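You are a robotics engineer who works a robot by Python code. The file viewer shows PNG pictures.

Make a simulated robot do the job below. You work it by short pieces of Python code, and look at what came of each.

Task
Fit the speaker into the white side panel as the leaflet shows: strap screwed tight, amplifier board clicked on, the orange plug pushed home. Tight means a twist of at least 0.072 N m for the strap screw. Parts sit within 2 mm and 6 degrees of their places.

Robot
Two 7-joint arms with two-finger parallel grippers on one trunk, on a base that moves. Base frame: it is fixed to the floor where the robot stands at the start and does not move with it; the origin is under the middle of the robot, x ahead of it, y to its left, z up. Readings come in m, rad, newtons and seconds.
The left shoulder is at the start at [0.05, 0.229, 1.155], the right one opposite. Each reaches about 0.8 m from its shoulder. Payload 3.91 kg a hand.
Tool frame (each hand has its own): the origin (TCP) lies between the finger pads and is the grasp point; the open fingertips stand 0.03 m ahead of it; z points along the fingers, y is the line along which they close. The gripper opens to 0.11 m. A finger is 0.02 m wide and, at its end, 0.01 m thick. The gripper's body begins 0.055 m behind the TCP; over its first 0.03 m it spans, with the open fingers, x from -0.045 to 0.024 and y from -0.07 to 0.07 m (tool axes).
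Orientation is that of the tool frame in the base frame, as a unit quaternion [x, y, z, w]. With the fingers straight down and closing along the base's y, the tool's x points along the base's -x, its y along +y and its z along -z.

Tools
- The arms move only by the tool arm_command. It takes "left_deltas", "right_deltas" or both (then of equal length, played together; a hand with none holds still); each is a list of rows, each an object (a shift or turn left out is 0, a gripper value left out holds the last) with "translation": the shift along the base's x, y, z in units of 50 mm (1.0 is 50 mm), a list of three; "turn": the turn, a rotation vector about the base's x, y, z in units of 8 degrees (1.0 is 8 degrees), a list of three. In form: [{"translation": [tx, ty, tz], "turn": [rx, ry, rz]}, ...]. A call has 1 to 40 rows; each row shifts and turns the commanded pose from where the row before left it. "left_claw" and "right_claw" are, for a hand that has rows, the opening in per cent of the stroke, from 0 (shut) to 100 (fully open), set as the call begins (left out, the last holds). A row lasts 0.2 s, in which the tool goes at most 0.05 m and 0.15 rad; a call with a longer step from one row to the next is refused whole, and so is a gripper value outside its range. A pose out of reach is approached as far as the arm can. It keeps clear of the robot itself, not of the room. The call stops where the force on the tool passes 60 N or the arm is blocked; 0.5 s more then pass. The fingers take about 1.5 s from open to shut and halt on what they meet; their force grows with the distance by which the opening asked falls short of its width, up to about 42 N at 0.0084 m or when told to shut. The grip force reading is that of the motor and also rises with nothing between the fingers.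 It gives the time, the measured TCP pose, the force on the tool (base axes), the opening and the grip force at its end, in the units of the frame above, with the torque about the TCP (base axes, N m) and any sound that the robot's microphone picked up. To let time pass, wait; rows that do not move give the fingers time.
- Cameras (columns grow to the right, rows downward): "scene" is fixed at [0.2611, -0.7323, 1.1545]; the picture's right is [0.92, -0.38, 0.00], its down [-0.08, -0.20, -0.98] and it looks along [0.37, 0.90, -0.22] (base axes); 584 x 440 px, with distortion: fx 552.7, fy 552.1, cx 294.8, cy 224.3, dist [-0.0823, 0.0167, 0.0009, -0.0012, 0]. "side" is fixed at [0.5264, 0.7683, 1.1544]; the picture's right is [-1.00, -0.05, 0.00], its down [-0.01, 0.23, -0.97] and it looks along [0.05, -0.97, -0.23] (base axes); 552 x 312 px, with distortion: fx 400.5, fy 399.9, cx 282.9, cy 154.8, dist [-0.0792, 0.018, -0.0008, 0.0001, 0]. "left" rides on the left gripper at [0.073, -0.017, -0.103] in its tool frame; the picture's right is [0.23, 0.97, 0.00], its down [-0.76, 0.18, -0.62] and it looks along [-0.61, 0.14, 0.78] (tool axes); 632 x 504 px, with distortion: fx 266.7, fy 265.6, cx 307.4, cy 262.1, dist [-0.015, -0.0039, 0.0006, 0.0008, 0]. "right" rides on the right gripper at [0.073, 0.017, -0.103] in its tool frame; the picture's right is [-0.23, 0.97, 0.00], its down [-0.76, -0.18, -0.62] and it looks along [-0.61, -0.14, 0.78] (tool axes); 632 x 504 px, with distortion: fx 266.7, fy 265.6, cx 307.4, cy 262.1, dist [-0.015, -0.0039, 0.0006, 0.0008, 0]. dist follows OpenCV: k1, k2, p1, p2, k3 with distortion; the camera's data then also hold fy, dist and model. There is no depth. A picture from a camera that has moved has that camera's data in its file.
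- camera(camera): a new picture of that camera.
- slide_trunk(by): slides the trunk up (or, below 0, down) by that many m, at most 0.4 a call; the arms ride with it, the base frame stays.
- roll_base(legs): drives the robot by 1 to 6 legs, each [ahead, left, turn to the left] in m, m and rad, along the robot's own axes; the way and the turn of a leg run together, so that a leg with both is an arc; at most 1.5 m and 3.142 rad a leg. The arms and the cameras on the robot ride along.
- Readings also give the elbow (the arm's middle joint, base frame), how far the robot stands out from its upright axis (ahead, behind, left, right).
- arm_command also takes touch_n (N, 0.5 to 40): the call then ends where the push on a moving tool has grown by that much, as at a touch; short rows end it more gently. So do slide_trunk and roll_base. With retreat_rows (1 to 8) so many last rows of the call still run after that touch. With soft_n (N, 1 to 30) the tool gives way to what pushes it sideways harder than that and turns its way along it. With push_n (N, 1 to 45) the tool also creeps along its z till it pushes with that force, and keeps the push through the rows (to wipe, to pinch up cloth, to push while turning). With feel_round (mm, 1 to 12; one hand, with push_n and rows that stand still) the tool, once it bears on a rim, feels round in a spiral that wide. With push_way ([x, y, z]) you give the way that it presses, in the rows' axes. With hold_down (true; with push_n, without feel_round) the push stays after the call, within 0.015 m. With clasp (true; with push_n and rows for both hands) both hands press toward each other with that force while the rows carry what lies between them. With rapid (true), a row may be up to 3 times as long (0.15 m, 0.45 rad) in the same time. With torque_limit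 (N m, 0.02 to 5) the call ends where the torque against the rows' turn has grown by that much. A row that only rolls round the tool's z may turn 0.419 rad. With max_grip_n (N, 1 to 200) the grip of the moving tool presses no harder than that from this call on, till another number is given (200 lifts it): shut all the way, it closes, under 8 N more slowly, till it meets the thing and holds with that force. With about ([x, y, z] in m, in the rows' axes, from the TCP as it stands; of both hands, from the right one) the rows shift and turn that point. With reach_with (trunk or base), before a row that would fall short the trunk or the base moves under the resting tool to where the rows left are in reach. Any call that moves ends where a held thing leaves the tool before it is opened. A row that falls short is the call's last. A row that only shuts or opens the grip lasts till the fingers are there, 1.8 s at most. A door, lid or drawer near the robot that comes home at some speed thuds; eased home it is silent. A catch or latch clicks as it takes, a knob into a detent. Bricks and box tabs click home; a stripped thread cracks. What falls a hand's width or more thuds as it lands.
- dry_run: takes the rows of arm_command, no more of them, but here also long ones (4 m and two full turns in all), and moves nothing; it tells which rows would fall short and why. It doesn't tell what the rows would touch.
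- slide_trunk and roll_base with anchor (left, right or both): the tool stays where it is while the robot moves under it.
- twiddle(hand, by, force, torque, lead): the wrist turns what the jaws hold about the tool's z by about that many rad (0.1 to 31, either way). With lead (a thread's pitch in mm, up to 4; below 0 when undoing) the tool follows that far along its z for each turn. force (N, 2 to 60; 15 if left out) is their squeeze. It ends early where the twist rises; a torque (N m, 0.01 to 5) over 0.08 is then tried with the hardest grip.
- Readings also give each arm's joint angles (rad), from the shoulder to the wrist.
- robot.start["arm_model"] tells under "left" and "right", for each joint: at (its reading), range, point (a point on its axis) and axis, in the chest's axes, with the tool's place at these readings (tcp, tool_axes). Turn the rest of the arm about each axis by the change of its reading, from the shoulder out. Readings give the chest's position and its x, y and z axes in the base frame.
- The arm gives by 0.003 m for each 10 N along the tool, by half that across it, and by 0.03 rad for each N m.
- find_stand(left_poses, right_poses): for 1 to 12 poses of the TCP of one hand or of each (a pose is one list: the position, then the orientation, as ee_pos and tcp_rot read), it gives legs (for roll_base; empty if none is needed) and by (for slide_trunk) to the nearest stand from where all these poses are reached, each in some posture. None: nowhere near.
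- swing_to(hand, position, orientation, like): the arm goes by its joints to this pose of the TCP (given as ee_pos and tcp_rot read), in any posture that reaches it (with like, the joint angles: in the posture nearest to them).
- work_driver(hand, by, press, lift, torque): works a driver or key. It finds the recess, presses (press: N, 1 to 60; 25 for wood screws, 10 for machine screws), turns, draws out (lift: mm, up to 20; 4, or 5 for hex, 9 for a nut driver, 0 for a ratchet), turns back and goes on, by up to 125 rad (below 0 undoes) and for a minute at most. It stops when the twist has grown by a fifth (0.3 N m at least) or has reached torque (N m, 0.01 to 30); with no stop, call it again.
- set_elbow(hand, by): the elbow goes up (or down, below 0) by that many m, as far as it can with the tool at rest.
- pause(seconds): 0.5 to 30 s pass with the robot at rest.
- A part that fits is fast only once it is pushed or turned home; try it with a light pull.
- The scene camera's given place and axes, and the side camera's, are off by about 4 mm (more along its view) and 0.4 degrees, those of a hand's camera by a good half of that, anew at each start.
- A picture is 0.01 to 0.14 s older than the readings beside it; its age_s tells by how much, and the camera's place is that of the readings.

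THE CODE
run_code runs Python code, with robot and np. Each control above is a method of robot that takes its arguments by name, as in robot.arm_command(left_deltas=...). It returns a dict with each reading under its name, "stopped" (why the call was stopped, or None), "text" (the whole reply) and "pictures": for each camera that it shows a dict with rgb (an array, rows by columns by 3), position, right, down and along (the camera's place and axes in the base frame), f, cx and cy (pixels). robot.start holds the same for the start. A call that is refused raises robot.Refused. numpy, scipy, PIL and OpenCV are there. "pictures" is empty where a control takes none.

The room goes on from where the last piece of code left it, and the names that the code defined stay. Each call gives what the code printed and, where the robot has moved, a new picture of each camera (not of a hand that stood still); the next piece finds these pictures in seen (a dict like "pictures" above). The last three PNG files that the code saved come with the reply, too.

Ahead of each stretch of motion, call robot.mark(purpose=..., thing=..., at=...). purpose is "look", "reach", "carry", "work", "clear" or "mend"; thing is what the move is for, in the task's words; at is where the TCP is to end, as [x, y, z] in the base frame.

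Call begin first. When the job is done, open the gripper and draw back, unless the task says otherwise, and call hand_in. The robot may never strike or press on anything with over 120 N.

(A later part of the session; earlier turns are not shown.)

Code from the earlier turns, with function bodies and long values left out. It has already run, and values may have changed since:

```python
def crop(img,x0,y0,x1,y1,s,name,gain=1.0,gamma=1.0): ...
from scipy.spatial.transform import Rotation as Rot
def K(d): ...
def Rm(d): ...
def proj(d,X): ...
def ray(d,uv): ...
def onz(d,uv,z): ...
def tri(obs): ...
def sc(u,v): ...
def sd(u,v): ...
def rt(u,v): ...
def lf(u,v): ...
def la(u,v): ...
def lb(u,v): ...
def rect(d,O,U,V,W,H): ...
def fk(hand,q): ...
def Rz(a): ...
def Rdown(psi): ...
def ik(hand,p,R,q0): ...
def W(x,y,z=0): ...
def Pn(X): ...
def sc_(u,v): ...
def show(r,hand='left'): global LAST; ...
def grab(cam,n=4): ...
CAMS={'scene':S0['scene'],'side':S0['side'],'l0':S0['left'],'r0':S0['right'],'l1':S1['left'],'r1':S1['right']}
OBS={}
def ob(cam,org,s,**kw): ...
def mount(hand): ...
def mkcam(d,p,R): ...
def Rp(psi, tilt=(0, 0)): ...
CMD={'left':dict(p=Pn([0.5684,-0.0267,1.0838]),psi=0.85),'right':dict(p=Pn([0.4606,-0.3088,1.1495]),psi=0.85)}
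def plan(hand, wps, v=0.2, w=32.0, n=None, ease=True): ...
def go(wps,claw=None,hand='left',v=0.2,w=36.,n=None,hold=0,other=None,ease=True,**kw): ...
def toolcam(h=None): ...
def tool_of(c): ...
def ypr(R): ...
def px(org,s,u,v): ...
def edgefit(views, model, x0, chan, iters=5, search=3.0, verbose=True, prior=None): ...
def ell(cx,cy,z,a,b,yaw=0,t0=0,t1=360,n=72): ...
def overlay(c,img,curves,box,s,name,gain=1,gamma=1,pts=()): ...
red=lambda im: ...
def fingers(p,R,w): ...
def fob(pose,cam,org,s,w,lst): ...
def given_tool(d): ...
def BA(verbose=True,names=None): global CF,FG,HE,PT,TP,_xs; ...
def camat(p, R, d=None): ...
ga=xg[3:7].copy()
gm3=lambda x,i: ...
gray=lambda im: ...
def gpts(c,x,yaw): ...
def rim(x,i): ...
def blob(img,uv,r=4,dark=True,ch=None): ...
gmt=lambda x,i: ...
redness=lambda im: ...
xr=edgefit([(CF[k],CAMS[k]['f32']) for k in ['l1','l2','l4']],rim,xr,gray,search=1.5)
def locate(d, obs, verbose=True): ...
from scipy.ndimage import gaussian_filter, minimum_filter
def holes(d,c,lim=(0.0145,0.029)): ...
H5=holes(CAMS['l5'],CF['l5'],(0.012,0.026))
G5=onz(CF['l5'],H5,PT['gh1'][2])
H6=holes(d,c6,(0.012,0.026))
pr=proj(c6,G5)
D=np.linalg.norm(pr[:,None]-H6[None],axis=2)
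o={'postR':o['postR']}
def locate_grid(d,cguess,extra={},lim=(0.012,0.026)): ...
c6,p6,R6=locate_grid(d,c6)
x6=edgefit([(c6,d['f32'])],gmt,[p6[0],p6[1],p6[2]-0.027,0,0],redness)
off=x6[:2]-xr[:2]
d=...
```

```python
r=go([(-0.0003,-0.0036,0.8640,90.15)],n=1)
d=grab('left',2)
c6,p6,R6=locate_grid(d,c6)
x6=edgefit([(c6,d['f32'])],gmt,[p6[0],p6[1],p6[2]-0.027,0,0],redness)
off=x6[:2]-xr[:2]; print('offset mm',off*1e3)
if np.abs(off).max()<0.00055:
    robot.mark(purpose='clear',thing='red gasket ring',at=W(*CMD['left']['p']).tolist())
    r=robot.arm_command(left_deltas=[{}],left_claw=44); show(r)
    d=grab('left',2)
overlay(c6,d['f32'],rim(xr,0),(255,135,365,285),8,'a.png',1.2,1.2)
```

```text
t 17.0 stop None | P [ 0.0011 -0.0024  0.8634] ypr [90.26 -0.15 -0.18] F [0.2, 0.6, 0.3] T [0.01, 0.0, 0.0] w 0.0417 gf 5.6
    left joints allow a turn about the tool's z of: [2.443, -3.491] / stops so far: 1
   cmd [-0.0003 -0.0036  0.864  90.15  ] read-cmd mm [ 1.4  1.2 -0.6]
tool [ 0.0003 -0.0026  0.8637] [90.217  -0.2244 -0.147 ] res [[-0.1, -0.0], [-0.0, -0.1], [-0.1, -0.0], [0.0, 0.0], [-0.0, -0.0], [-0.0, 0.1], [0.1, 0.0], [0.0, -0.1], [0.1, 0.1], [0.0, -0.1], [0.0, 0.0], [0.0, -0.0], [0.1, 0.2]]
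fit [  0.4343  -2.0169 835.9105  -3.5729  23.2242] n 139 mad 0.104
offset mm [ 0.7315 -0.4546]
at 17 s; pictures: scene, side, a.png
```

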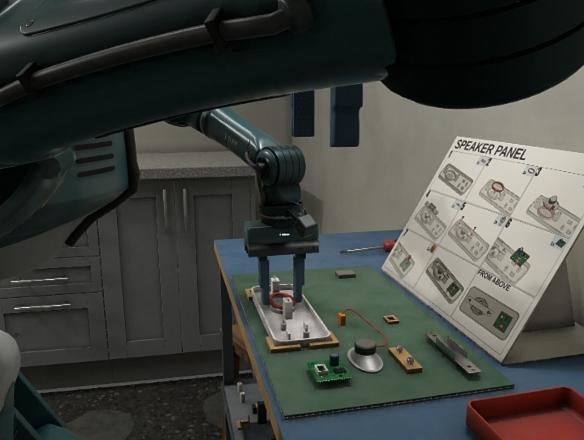

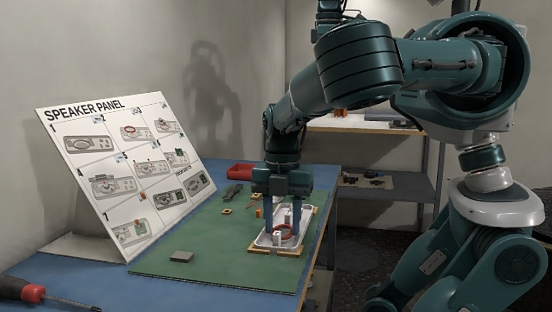

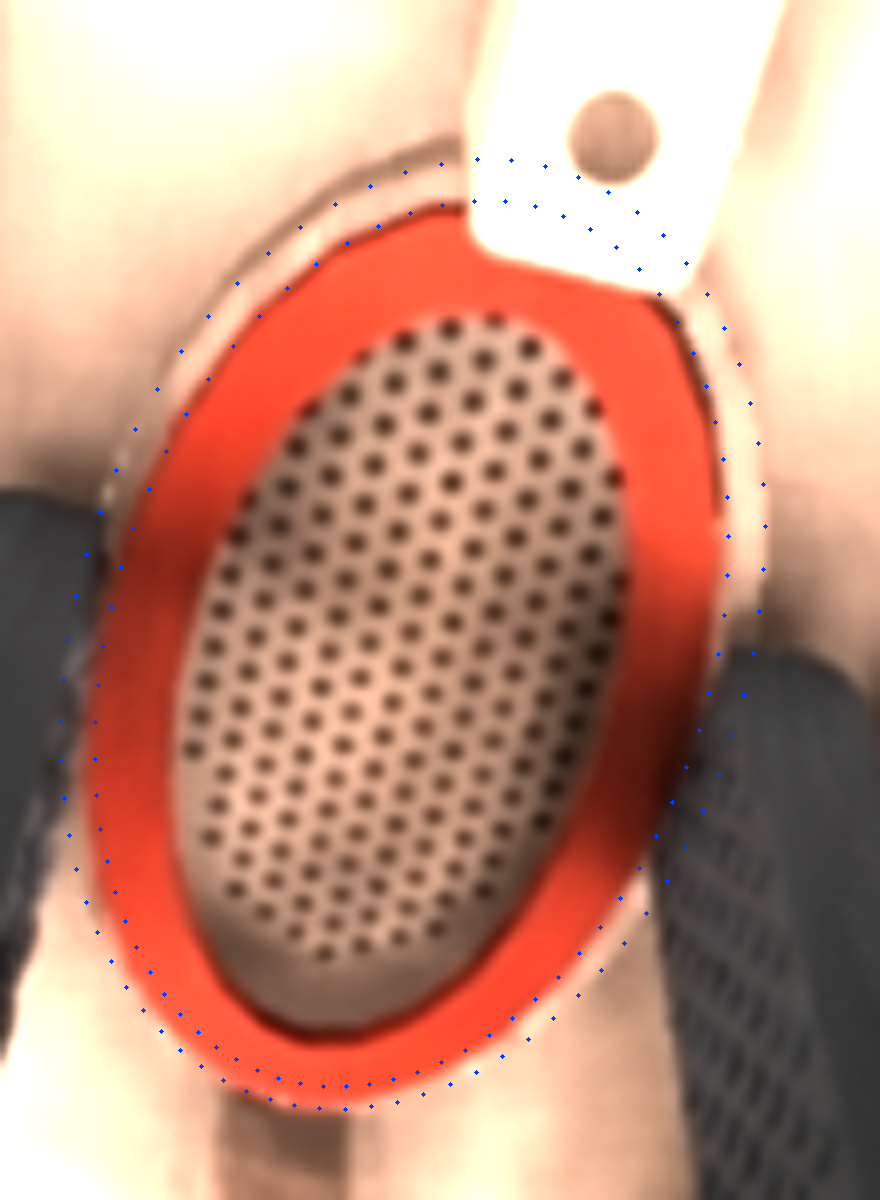

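```python
r=go([(-0.0009,-0.0036,0.8640,90.15)],n=2)
d=grab('left',2)
c6,p6,R6=locate_grid(d,c6)
x6=edgefit([(c6,d['f32'])],gmt,[p6[0],p6[1],p6[2]-0.027,0,0],redness)
off=x6[:2]-xr[:2]; print('offset mm',off*1e3)
if np.linalg.norm(off)<0.00075:
    robot.mark(purpose='clear',thing='red gasket ring',at=W(*CMD['left']['p']).tolist())
    r=robot.arm_command(left_deltas=[{}],left_claw=44); show(r)
    d=grab('left',2)
overlay(c6,d['f32'],rim(xr,0),(255,135,365,285),8,'a.png',1.2,1.2)
```

```text
t 17.6 stop None | P [-0.001  -0.0018  0.8649] ypr [90.26 -0.15 -0.18] F [-0.2, -0.5, -0.7] T [0.01, 0.02, 0.0] w 0.0417 gf 6.1
    left joints allow a turn about the tool's z of: [2.443, -3.491] / stops so far: 1
   cmd [-0.0009 -0.0036  0.864  90.15  ] read-cmd mm [-0.1  1.8  0.9]
tool [-0.0007 -0.0025  0.8636] [90.2542 -0.1496 -0.1913] res [[0.0, 0.1], [-0.1, -0.1], [0.1, 0.0], [-0.1, 0.1], [0.0, -0.1], [-0.1, 0.1], [0.0, -0.0], [0.0, -0.0], [0.0, 0.0], [0.1, -0.0], [-0.1, -0.1], [0.0, -0.0], [-0.1, -0.2]]
fit [ -0.556   -1.9399 835.9647  -0.4311  21.7348] n 139 mad 0.103
offset mm [-0.2588 -0.3775]
t 18.2 stop None | P [-0.0011 -0.0018  0.8649] ypr [90.26 -0.15 -0.18] F [0.4, 1.4, 0.0] T [-0.02, 0.01, 0.0] w 0.0484 gf 0.1
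    left joints allow a turn about the tool's z of: [2.443, -3.491] / stops so far: 1
at 18 s; pictures: scene, left, side, a.png
```

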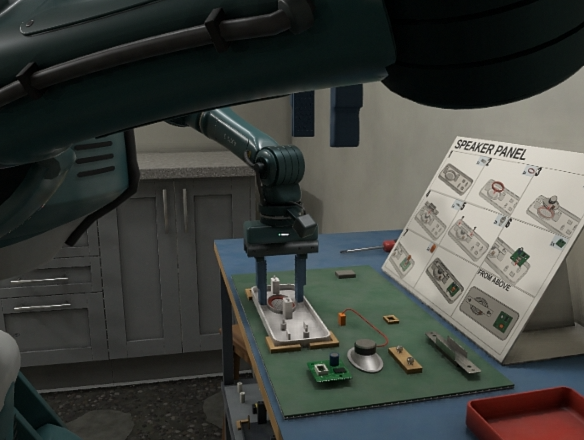

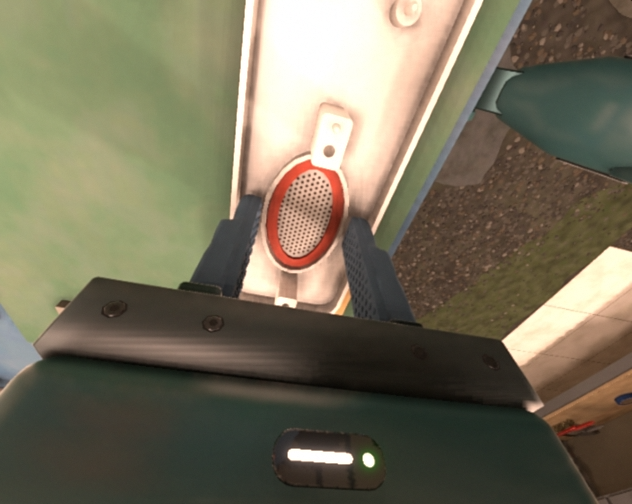

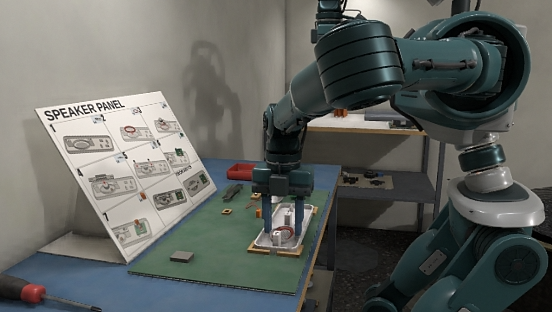

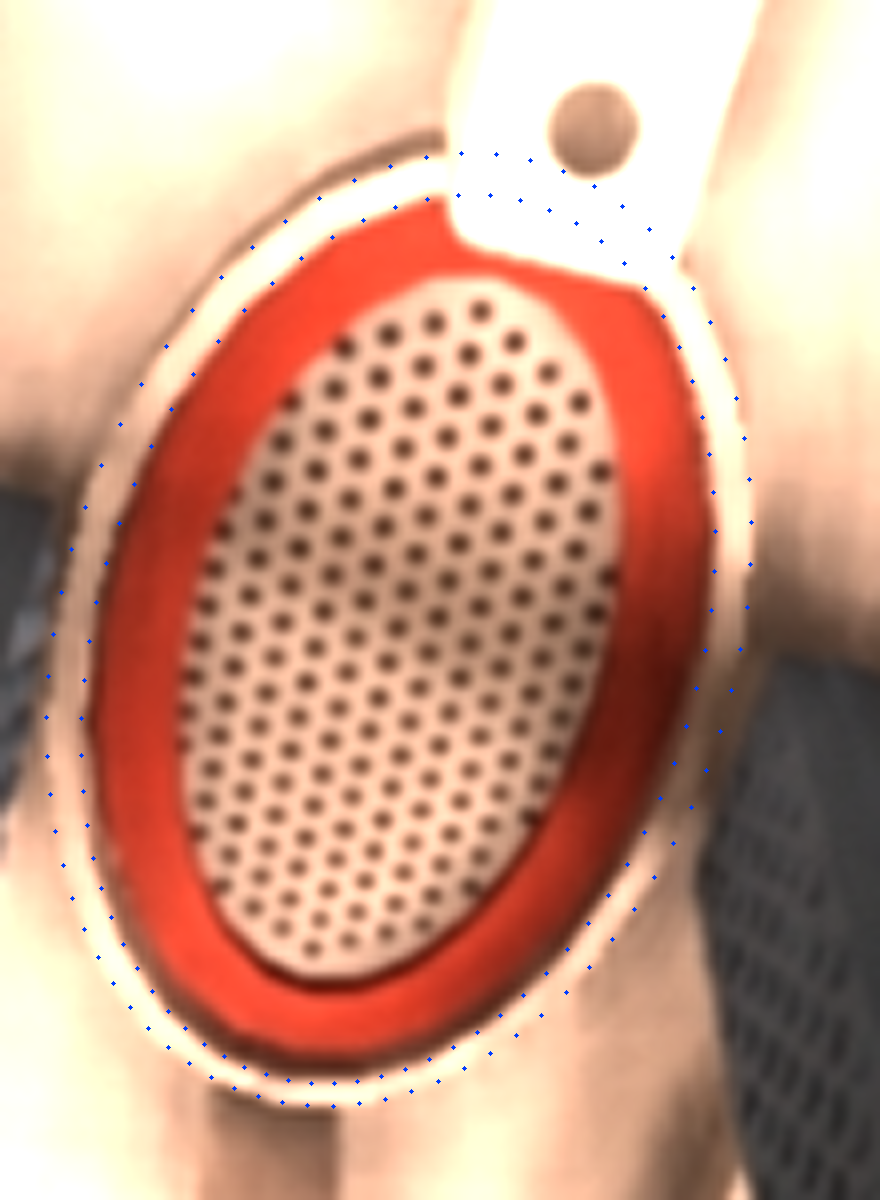

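```python
gin=lambda x,i:[(lambda e:((e[0]-x[:3])@Rot.from_rotvec([x[4],0,0]).as_matrix().T+x[:3],e[1],1))(ell(x[0],x[1],x[2],ga[2],ga[3],x[3]))]
edgefit([(c6,d['f32'])],gin,[0,-0.0016,0.8295,0,0],redness)
wps=[(0.0,-0.006,0.905,92),(0.022,-0.07,0.94,120),(0.0655,-0.2128,0.92,180)]
print(robot.dry_run(left_deltas=plan('left',wps,w=36)[0])['text'])
robot.mark(purpose='reach',thing='speaker',at=W(0.0655,-0.2128,0.92).tolist())
r=go(wps)
CAMS['l6']=grab('left',3)
crop(CAMS['l6']['f32'],200,90,420,300,6.5,'a.png',1.0,1.0)
crop(CAMS['l6']['f32'],0,0,260,300,5,'b.png',1.0,1.5)
crop(CAMS['l6']['f32'],230,0,470,130,6,'c.png',1.0,1.0)
```

```text
fit [ -0.4223  -2.316  830.2943   2.6457   2.557 ] n 72 mad 0.102
every row is in reach
t 21.8 stop None | P [ 0.0663 -0.2128  0.9198] ypr [-179.79    0.1     0.12] F [-0.1, 0.6, -0.1] T [0.02, 0.0, 0.0] w 0.0484 gf 0.0
    left joints allow a turn about the tool's z of: [4.363, -1.571] / stops so far: 1
   cmd [  0.0655  -0.2128   0.92   180.    ] read-cmd mm [ 0.8  0.  -0.2]
at 22 s; pictures: scene, left, side, a.png, b.png, c.png
```

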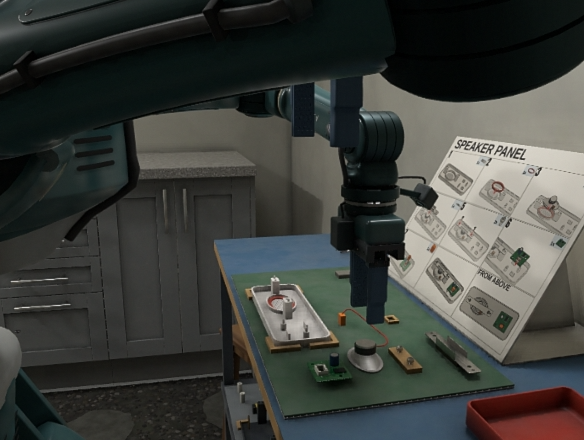

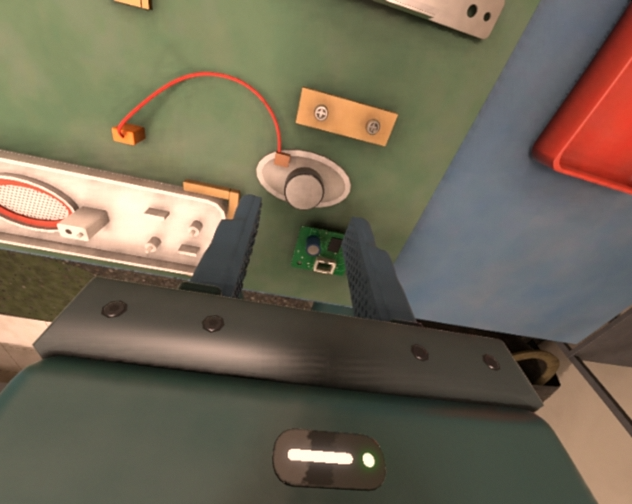

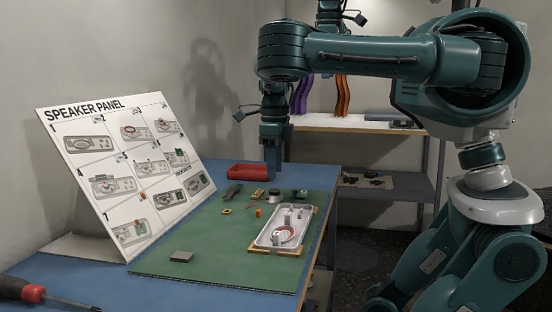

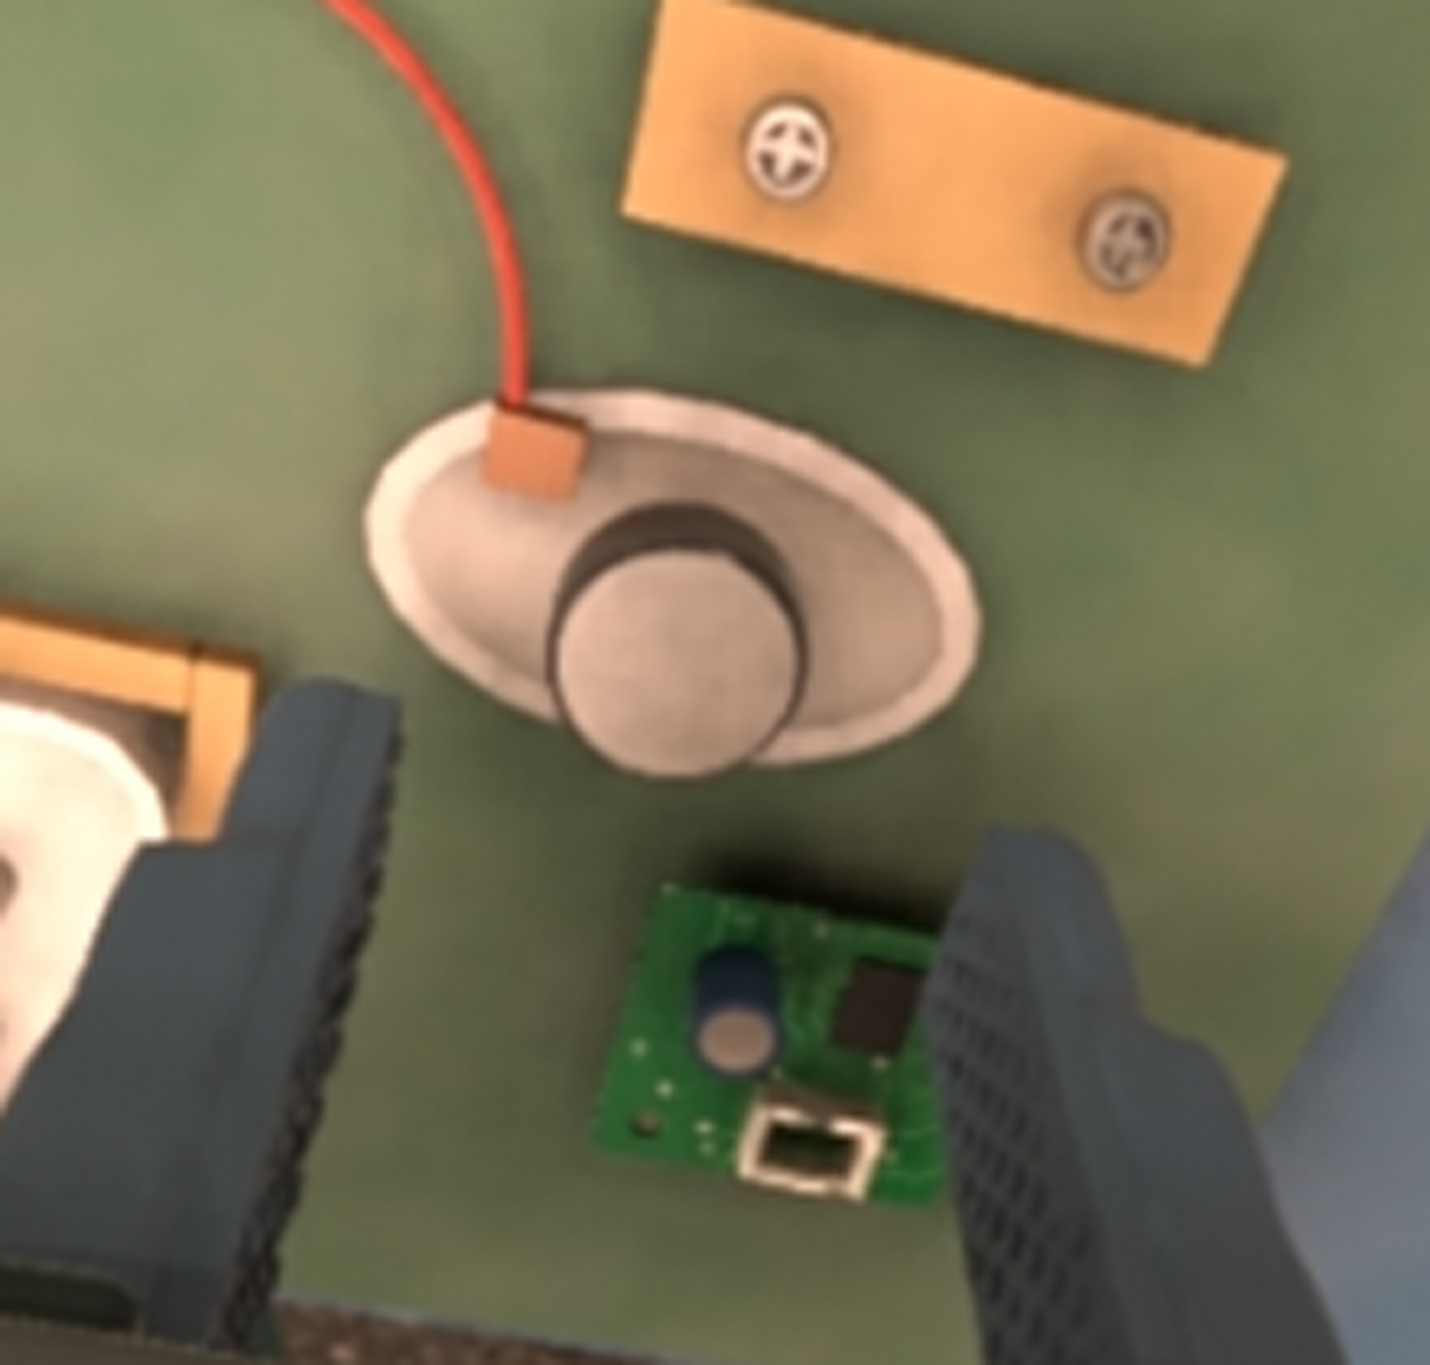

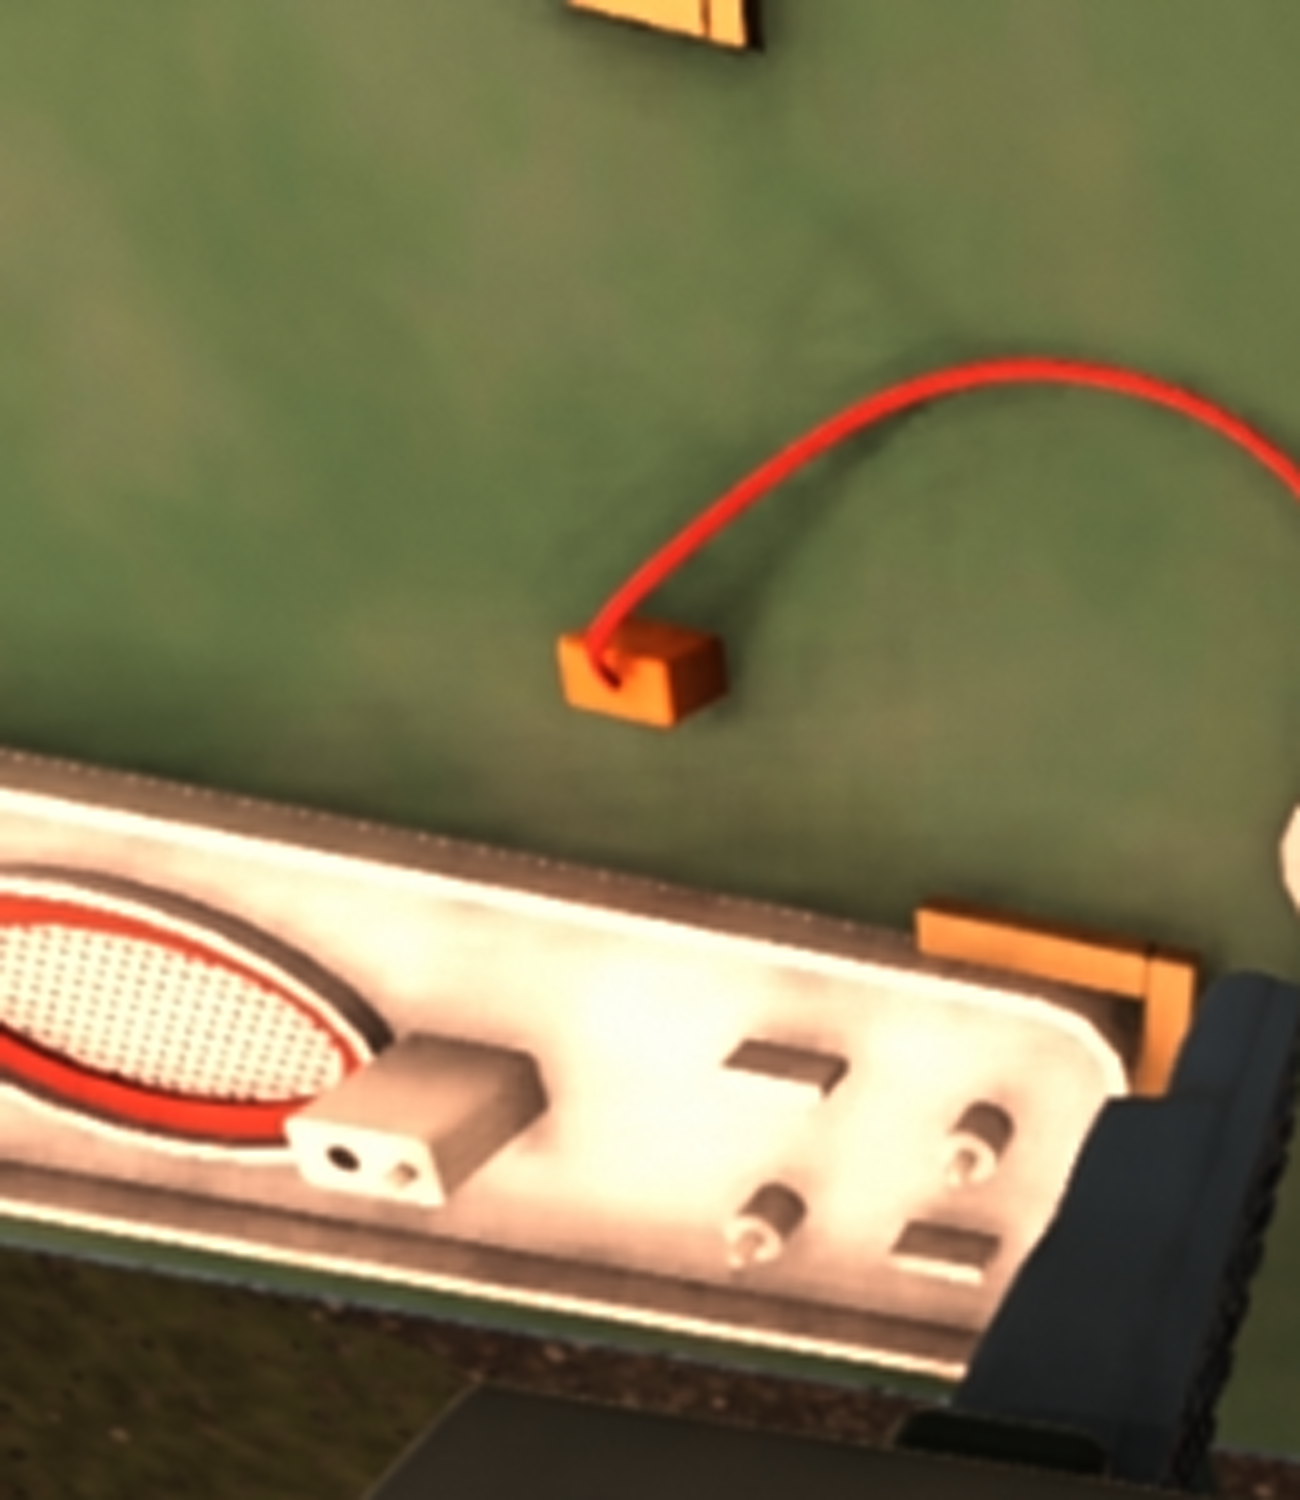

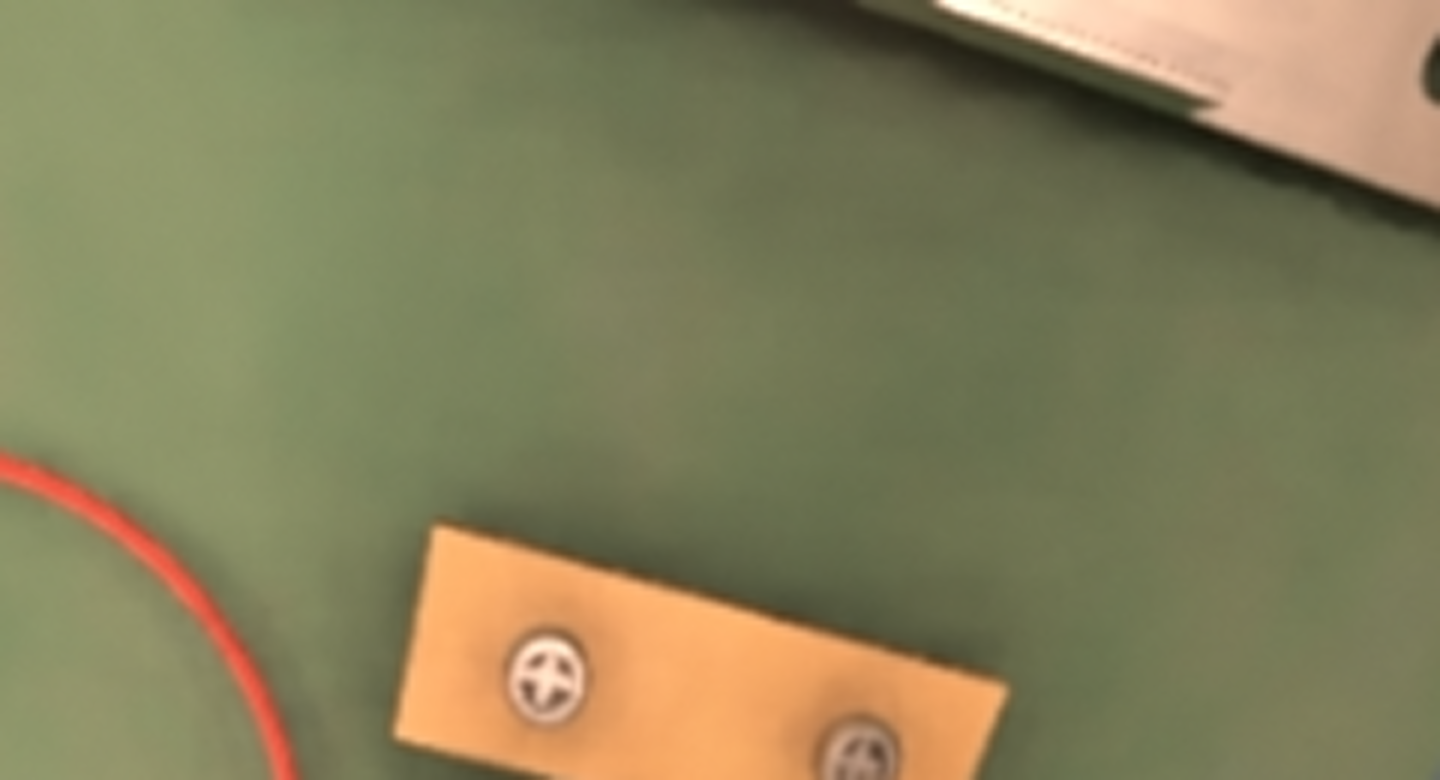

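```python
ob('l6',(200,90),6.5,mag=(677,662),scr2=(788,151),scr1=(1124,242),cap=(736,1038),bh1=(646,1123),rkNL=(621,213),rkNR=(1205,368),rkFR=(1290,158),bNL=(590,1148),bFL=(663,882))
ob('l6',(230,0),6,rkFL=(434,523))
ob('l6',(0,0),5,nestFR=(1194,966),postR=(343,1158),nFRa=(918,910),nFRb=(917,946),plug=(618,684),pA=(747,1240),pB=(970,1158),pAt=(738,1265),pBt=(958,1180))
ob('l6',(0,0),1,shR=(472.3,11))
ob('l1',(125,30),6,rkNR=(189,797),rkFR=(196,884),rkNL=(483,861),rkFL=(480,944),nFRa=(837,682),bNL=(372,218),bFL=(374,487),pA=(1033,378),pB=(822,466))
ob('scene',(375,335),20,rkNL=(270,268),rkNR=(652,697),rkFR=(950,650))
ob('l4',(200,0),5,pA=(936,85),pAt=(961,73))
ob('scene',(240,270),11,pA=(476,591),pB=(730,681),pAt=(473,540),pBt=(730,620))
for k,c,rr in (('shR','l6',8),('postR','l6',5)):
    n=blob(CAMS[c]['f32'],OBS[k][c],rr); print(k,c,n-OBS[k][c]); OBS[k][c]=tuple(n)
del OBS['pinR']
BA()
```

```text
shR l6 [-0.5859 -0.6743]
postR l6 [-0.0492  0.0638]
HE left [ 1.6397 -1.2854 -0.2816  0.2983 -2.5503 -0.3763] +- [0.2435 0.5925 0.7405 1.61   1.3934 1.3511] finger [-0.3906  0.8762 -0.5801] [0.1265 0.1247 0.8724]
finger res [[-0.2, 0.4], [0.8, 0.3], [0.1, -0.3], [0.1, 0.0], [-0.0, 0.1], [0.4, -0.3], [-0.0, -0.0], [0.1, -0.1], [0.1, -0.1], [-0.2, -0.7], [0.1, 0.7], [-1.0, -0.5], [-0.3, 0.0], [0.1, -0.2], [0.0, 0.4], [-0.6, 0.1], [0.3, -0.3], [0.2, -0.0]]
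l0 [-0.1895  0.0699  1.0838] [ 9.6076 -0.0353 -0.0658] -read [ 0.5427 -0.2249  0.2433] -cam [ 0.3001 -0.3568 -0.1149]
l1 [ 0.019  -0.0783  1.0838] [ 0.9606 -0.0066 -0.1425] -read [ 0.0868 -0.3026 -0.3098] -cam [0.6021 0.9336 1.2708]
l2 [0.1486 0.1278 0.915 ] [90.241  -0.3496 -0.2226] -read [ 1.1934  0.1577 -1.2673] -cam [-1.0176 -0.1841  0.7578]
l3 [0.1491 0.124  0.8644] [89.8026 -0.2112 -0.3024] -read [-1.0055 -0.5398 -1.2952] -cam [-0.221   0.8309  0.0863]
l4 [-0.0009 -0.0023  0.8929] [89.5755 -0.1977 -0.1533] -read [ 0.7021  0.678  -0.2985] -cam [-1.3315  0.5824  0.9554]
l5 [ 0.     -0.0011  0.8635] [90.2545 -0.1047 -0.2088] -read [-0.2846 -0.4005 -0.9359] -cam [ 0.1296 -0.8679  0.4223]
l6 [ 0.0662 -0.2128  0.9199] [-179.7603    0.0338    0.1179] -read [-0.1458 -0.003   0.1357] -cam [ 0.1432 -0.2128  0.4321]
mag [ 0.066  -0.2126  0.8483] scene(-0.2,0.4) side(0.2,0.2) r0(0.1,-0.2) l0(0.5,0.6) l1(-0.1,0.2) r1(-0.0,0.2) l6(0.2,0.3)
cap [ 0.019  -0.2309  0.8468] scene(-0.2,0.1) side(-0.0,0.2) r0(-0.0,-0.1) l0(-0.5,0.2) l1(0.3,-0.1) r1(0.4,-0.3) l6(0.1,-0.1)
sock [-0.002  -0.2469  0.8397] scene(0.1,0.3) side(0.2,0.3) r0(-0.2,-0.3) l0(-0.1,0.2) l1(0.1,-0.2) r1(0.8,0.6)
plug [ 0.0734 -0.0926  0.8413] scene(0.1,0.1) side(0.1,0.3) r0(0.1,0.6) l1(-0.1,-0.7) r1(-0.7,0.7) l6(-0.2,0.0)
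scr1 [ 0.1141 -0.2462  0.8372] scene(-0.2,-0.4) side(0.0,-0.3) r0(-0.1,0.1) l0(0.1,-0.5) l1(0.2,0.1) r1(0.1,-0.1) l6(0.2,-0.0)
scr2 [ 0.114  -0.2122  0.837 ] scene(-0.1,-0.1) side(-0.1,-0.2) r0(0.1,0.2) l0(0.1,-0.3) l1(0.2,0.2) l6(0.1,0.1)
postL [-0.0003  0.0456  0.8552] l0(0.0,-0.1) l1(0.1,-0.0) l2(-0.0,-0.1) l4(-0.1,0.1)
postR [-0.0006 -0.0486  0.8555] scene(-0.4,-0.1) side(0.0,-0.3) r0(-0.1,-0.4) l1(0.2,-0.1) r1(0.2,-0.5) l4(-0.5,-0.1) l5(0.1,-0.0) l6(0.0,0.1)
holder [ 0.1491 -0.0993  0.8302] scene(-0.1,0.2) side(0.2,-0.1) r0(0.0,-0.0) l1(-0.0,0.2) r1(0.1,-0.1)
matNR [-0.0607 -0.3122  0.8225] scene(-0.0,0.1) side(0.1,-0.1) r0(0.1,0.0)
matNL [-0.0585  0.1872  0.8237] scene(-0.1,0.1) side(-0.3,0.2) l2(0.1,0.0)
matFL [0.2198 0.1857 0.8255] scene(-0.4,-0.2) side(-0.4,-0.1) l2(0.0,-0.1)
nestNR [-0.0479 -0.1658  0.8314] scene(0.0,-0.4) side(-0.3,-0.5) r0(0.4,0.1) l0(0.2,-0.7) l1(-0.2,0.2) r1(-0.1,-0.0)
nestFR [ 0.0465 -0.1659  0.8316] scene(0.4,0.3) r0(-0.1,-0.3) l1(0.2,0.2) r1(-0.2,0.0) l6(-0.0,0.2)
nestNL [-0.0477  0.0792  0.8313] scene(-0.4,0.1) side(-0.1,-0.1) r0(-0.1,0.1) l0(-0.2,0.8) l1(0.4,-0.2) l2(-0.1,-0.0) l4(0.1,-0.2)
nestFL [0.0469 0.0786 0.8315] side(0.2,-0.1) l0(-0.4,-0.0) l1(0.4,-0.0) l2(-0.1,0.0) l3(0.0,-0.1)
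bh1 [-0.007  -0.2247  0.8343] l1(0.3,0.2) r1(-0.1,-0.3) scene(0.3,0.3) l0(-0.2,-0.1) l6(-0.0,0.2)
bh2 [ 0.0184 -0.261   0.8345] l1(-0.0,-0.1) r1(-0.1,0.1) scene(0.3,-0.3) l0(0.1,-0.2)
shL [ 0.1788 -0.1822  0.8348] l1(0.0,-0.0) scene(0.1,-0.0)
shR [ 0.1794 -0.2766  0.8336] r1(-0.3,0.1) scene(-0.0,0.2) l0(0.1,0.4) l6(-0.0,0.1)
nFLa [0.0069 0.0788 0.8323] l3(-0.0,-0.1) l2(0.1,0.1) l1(0.1,0.1)
nFLb [0.0465 0.0381 0.8307] l3(0.0,0.1) l2(0.0,0.0) l1(-0.5,-0.0)
nFLc [0.0409 0.0383 0.8321] l3(0.0,-0.1) l2(-0.0,0.1)
nNLa [-0.0071  0.0788  0.8316] l3(-0.0,-0.2) l2(0.1,0.4) l1(-0.3,0.0)
pLb [0.0067 0.0579 0.8294] l3(-0.1,0.1) l2(0.1,-0.2)
gA [0.1494 0.1604 0.8361] l2(0.0,0.0) l3(0.0,-0.0) side(0.0,0.0) scene(0.2,-0.0)
gB [0.1492 0.0887 0.8361] l2(-0.1,-0.0) l3(0.1,0.0) side(0.1,0.0) scene(0.2,0.0)
gC [0.1703 0.1245 0.836 ] l2(0.1,-0.0) l3(-0.1,0.0) side(0.1,0.1) scene(0.2,0.1)
gD [0.1283 0.1246 0.836 ] l2(-0.1,-0.1) l3(0.1,0.1) side(0.1,0.1) scene(0.2,0.1)
gh1 [-0.0005  0.0256  0.8272] l4(-0.0,-0.0) l2(-0.0,-0.1) l5(0.1,0.1)
gh4 [-0.0088  0.0212  0.8272] l4(0.1,0.1) l2(0.0,0.0) l5(-0.1,-0.1)
rkNL [ 0.104  -0.1977  0.8308] l6(-0.1,-0.1) l1(-0.5,-0.1) scene(-0.5,0.1)
rkNR [ 0.1039 -0.2604  0.8315] l6(-0.0,-0.2) l1(-0.2,-0.3) scene(-0.1,-0.3)
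rkFR [ 0.1242 -0.2604  0.8319] l6(-0.1,-0.0) l1(-0.1,-0.1) scene(0.2,-0.1)
bNL [-0.0132 -0.2179  0.834 ] l6(-0.1,-0.1) l1(-0.1,-0.0)
bFL [ 0.0313 -0.2184  0.8339] l6(-0.1,-0.1) l1(-0.2,-0.0)
rkFL [ 0.1242 -0.1977  0.8307] l6(-0.1,-0.1) l1(-0.2,-0.1)
nFRa [ 0.0464 -0.1254  0.8317] l6(-0.1,-0.0) l1(-0.1,-0.1)
pA [-0.017  -0.0973  0.8382] l6(0.7,-0.1) l1(0.1,0.7) l4(0.2,0.2) scene(0.1,-1.1)
pB [ 0.0069 -0.1335  0.8364] l6(0.0,0.1) l1(-0.1,0.4) scene(-0.9,0.4)
pAt [-0.0175 -0.0978  0.8443] l6(-0.1,-0.3) l4(0.1,-0.0) scene(0.1,-0.2)
pBt [ 0.0084 -0.1345  0.845 ] l6(-0.1,0.1) scene(0.4,0.3)
at 22 s; pictures: none, as the robot has not moved
```

```python
lum=lambda im: im[...,0]*0.5+im[...,2]*0.5
def spk(x,i): return [ell(x[0],x[1],x[2],x[3],x[4],x[5])+(-1,), ell(x[0],x[1],x[6],x[7],x[7],0,n=36)+(-1,)]
vs=['l6','l1','l0']
xs=edgefit([(CF[k],CAMS[k]['f32']) for k in vs],spk,[0.0655,-0.2128,0.8265,0.021,0.0357,0,0.8488,0.012],lum,search=2)
overlay(CF['l6'],CAMS['l6']['f32'],spk(xs,0),(245,135,365,220),10,'a.png')
overlay(CF['scene'],CAMS['scene']['f32'],spk(xs,0)+[ell(xs[0],xs[1],z,.013,.013,0,200,360,12) for z in (0.847,0.840)],(340,330,392,378),22,'b.png',1.3)
# lead: triangulate by matching curves of two views
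def trace(img,box,thr=60):
    x0,y0,x1,y1=box; a=img[y0:y1,x0:x1]; m=(a[...,0]-a[...,1]>thr)&(a[...,0]>1.6*a[...,1]); ys,xs_=np.nonzero(m); return np.c_[xs_+x0,ys+y0].astype(float)
w6=np.array([(279,152),(277,128),(268,106),(252,88),(230,77),(207,73.5),(185,77),(160,90),(138,107),(120,126)],float)
w1=np.array([px((125,30),6,*q) for q in [(508,780),(520,830),(560,890),(620,935),(690,962),(760,968),(830,958),(890,933),(935,900),(958,865)]])
tt=np.linspace(0,9,300); w1d=np.c_[np.interp(tt,range(10),w1[:,0]),np.interp(tt,range(10),w1[:,1])]
ws=np.array([sc(*q) for q in [(735,582),(770,575),(787,555),(775,530),(735,495),(690,458),(650,425),(615,402),(595,397),(575,402),(562,420)]]); tt=np.linspace(0,10,300); wsd=np.c_[np.interp(tt,range(11),ws[:,0]),np.interp(tt,range(11),ws[:,1])]
LW=[]
for uv in w6:
    zs=np.arange(0.824,0.87,0.0005); Xs=np.array([onz(CF['l6'],uv,z) for z in zs])
    e=np.linalg.norm(proj(CF['l1'],Xs)[:,None]-w1d[None],axis=2).min(1)**2+np.linalg.norm(proj(CF['scene'],Xs)[:,None]-wsd[None],axis=2).min(1)**2
    LW.append(Pn(Xs[e.argmin()]))
LW=np.array(LW); print(LW, np.linalg.norm(np.diff(LW,axis=0),axis=1).sum())
```

```text
fit [  66.3026 -212.3446  828.0589   20.9152   35.8598  -14.9858  849.8837   12.5958] n 299 mad 0.101
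[[ 0.0843 -0.191   0.835 ]
 [ 0.0978 -0.1869  0.8305]
 [ 0.1089 -0.1791  0.829 ]
 [ 0.1161 -0.1678  0.8265]
 [ 0.1188 -0.154   0.826 ]
 [ 0.1176 -0.1405  0.827 ]
 [ 0.1132 -0.1285  0.83  ]
 [ 0.1043 -0.1163  0.837 ]
 [ 0.0941 -0.1063  0.845 ]
 [ 0.0821 -0.0963  0.849 ]] 0.13193490411296163
at 22 s; pictures: a.png, b.png
```

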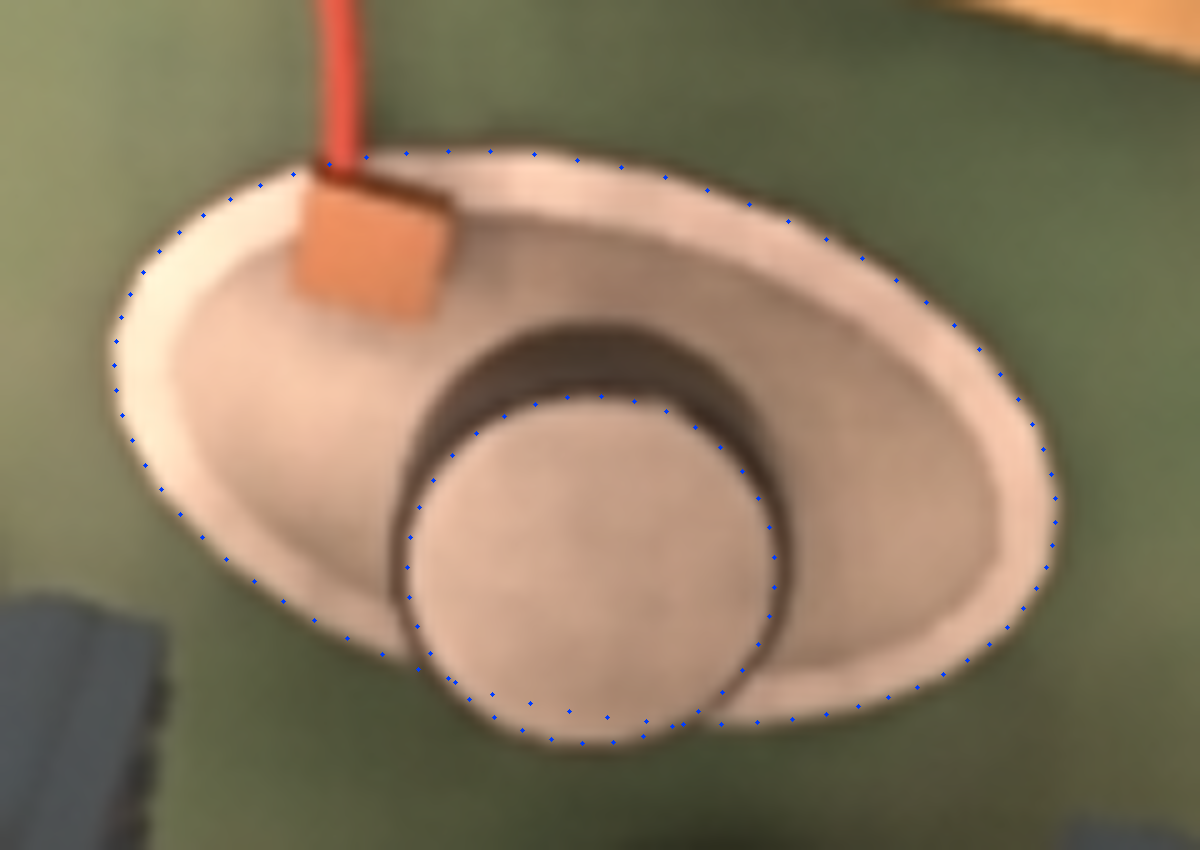

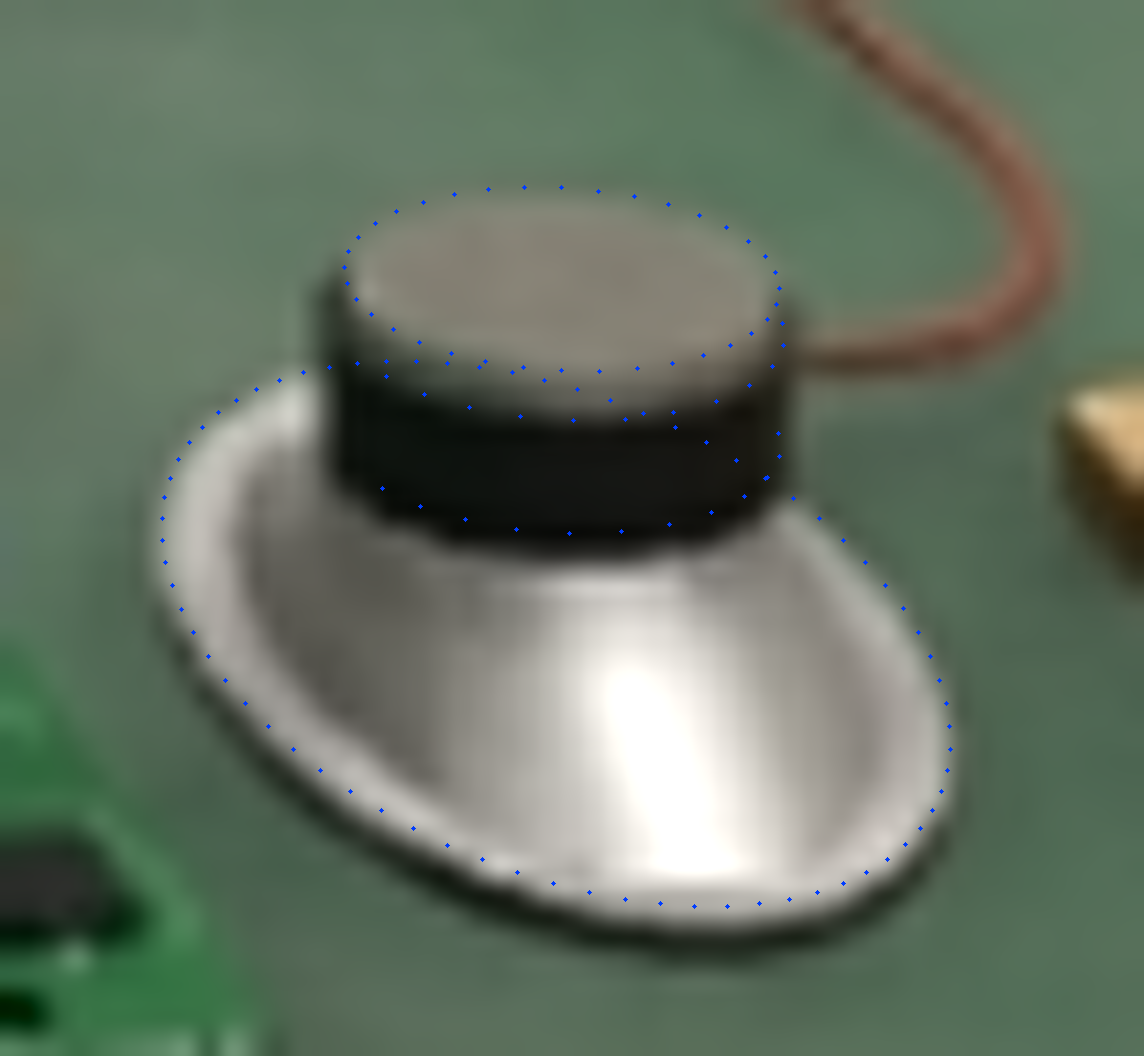

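```python
robot.mark(purpose='reach',thing='speaker',at=W(0.0658,-0.2124,0.8705).tolist())
r=go([(0.0658,-0.2124,0.8705,179.2)],v=0.1,claw=35)
r=robot.arm_command(left_deltas=[{}],left_claw=0,max_grip_n=20); show(r)
CAMS['l7']=grab('left',2)
crop(CAMS['l7']['f32'],200,90,420,300,6,'a.png',1.0,1.0)
```

```text
t 23.1 stop None | P [ 0.0659 -0.2119  0.8712] ypr [179.63   0.     0.  ] F [0.0, 0.3, -0.6] T [0.0, -0.04, 0.04] w 0.0389 gf 0.0
    left joints allow a turn about the tool's z of: [4.189, -1.571] / stops so far: 1
   cmd [  0.0658  -0.2124   0.8705 179.2   ] read-cmd mm [0.1 0.5 0.7]
t 24.4 stop None | P [ 0.0659 -0.2121  0.8714] ypr [179.17  -0.01   0.11] F [-1.5, -0.2, 0.2] T [0.01, -0.03, 0.0] w 0.0266 gf 20.1
    left joints allow a turn about the tool's z of: [4.189, -1.571] / stops so far: 1
at 24 s; pictures: scene, left, side, a.png
```

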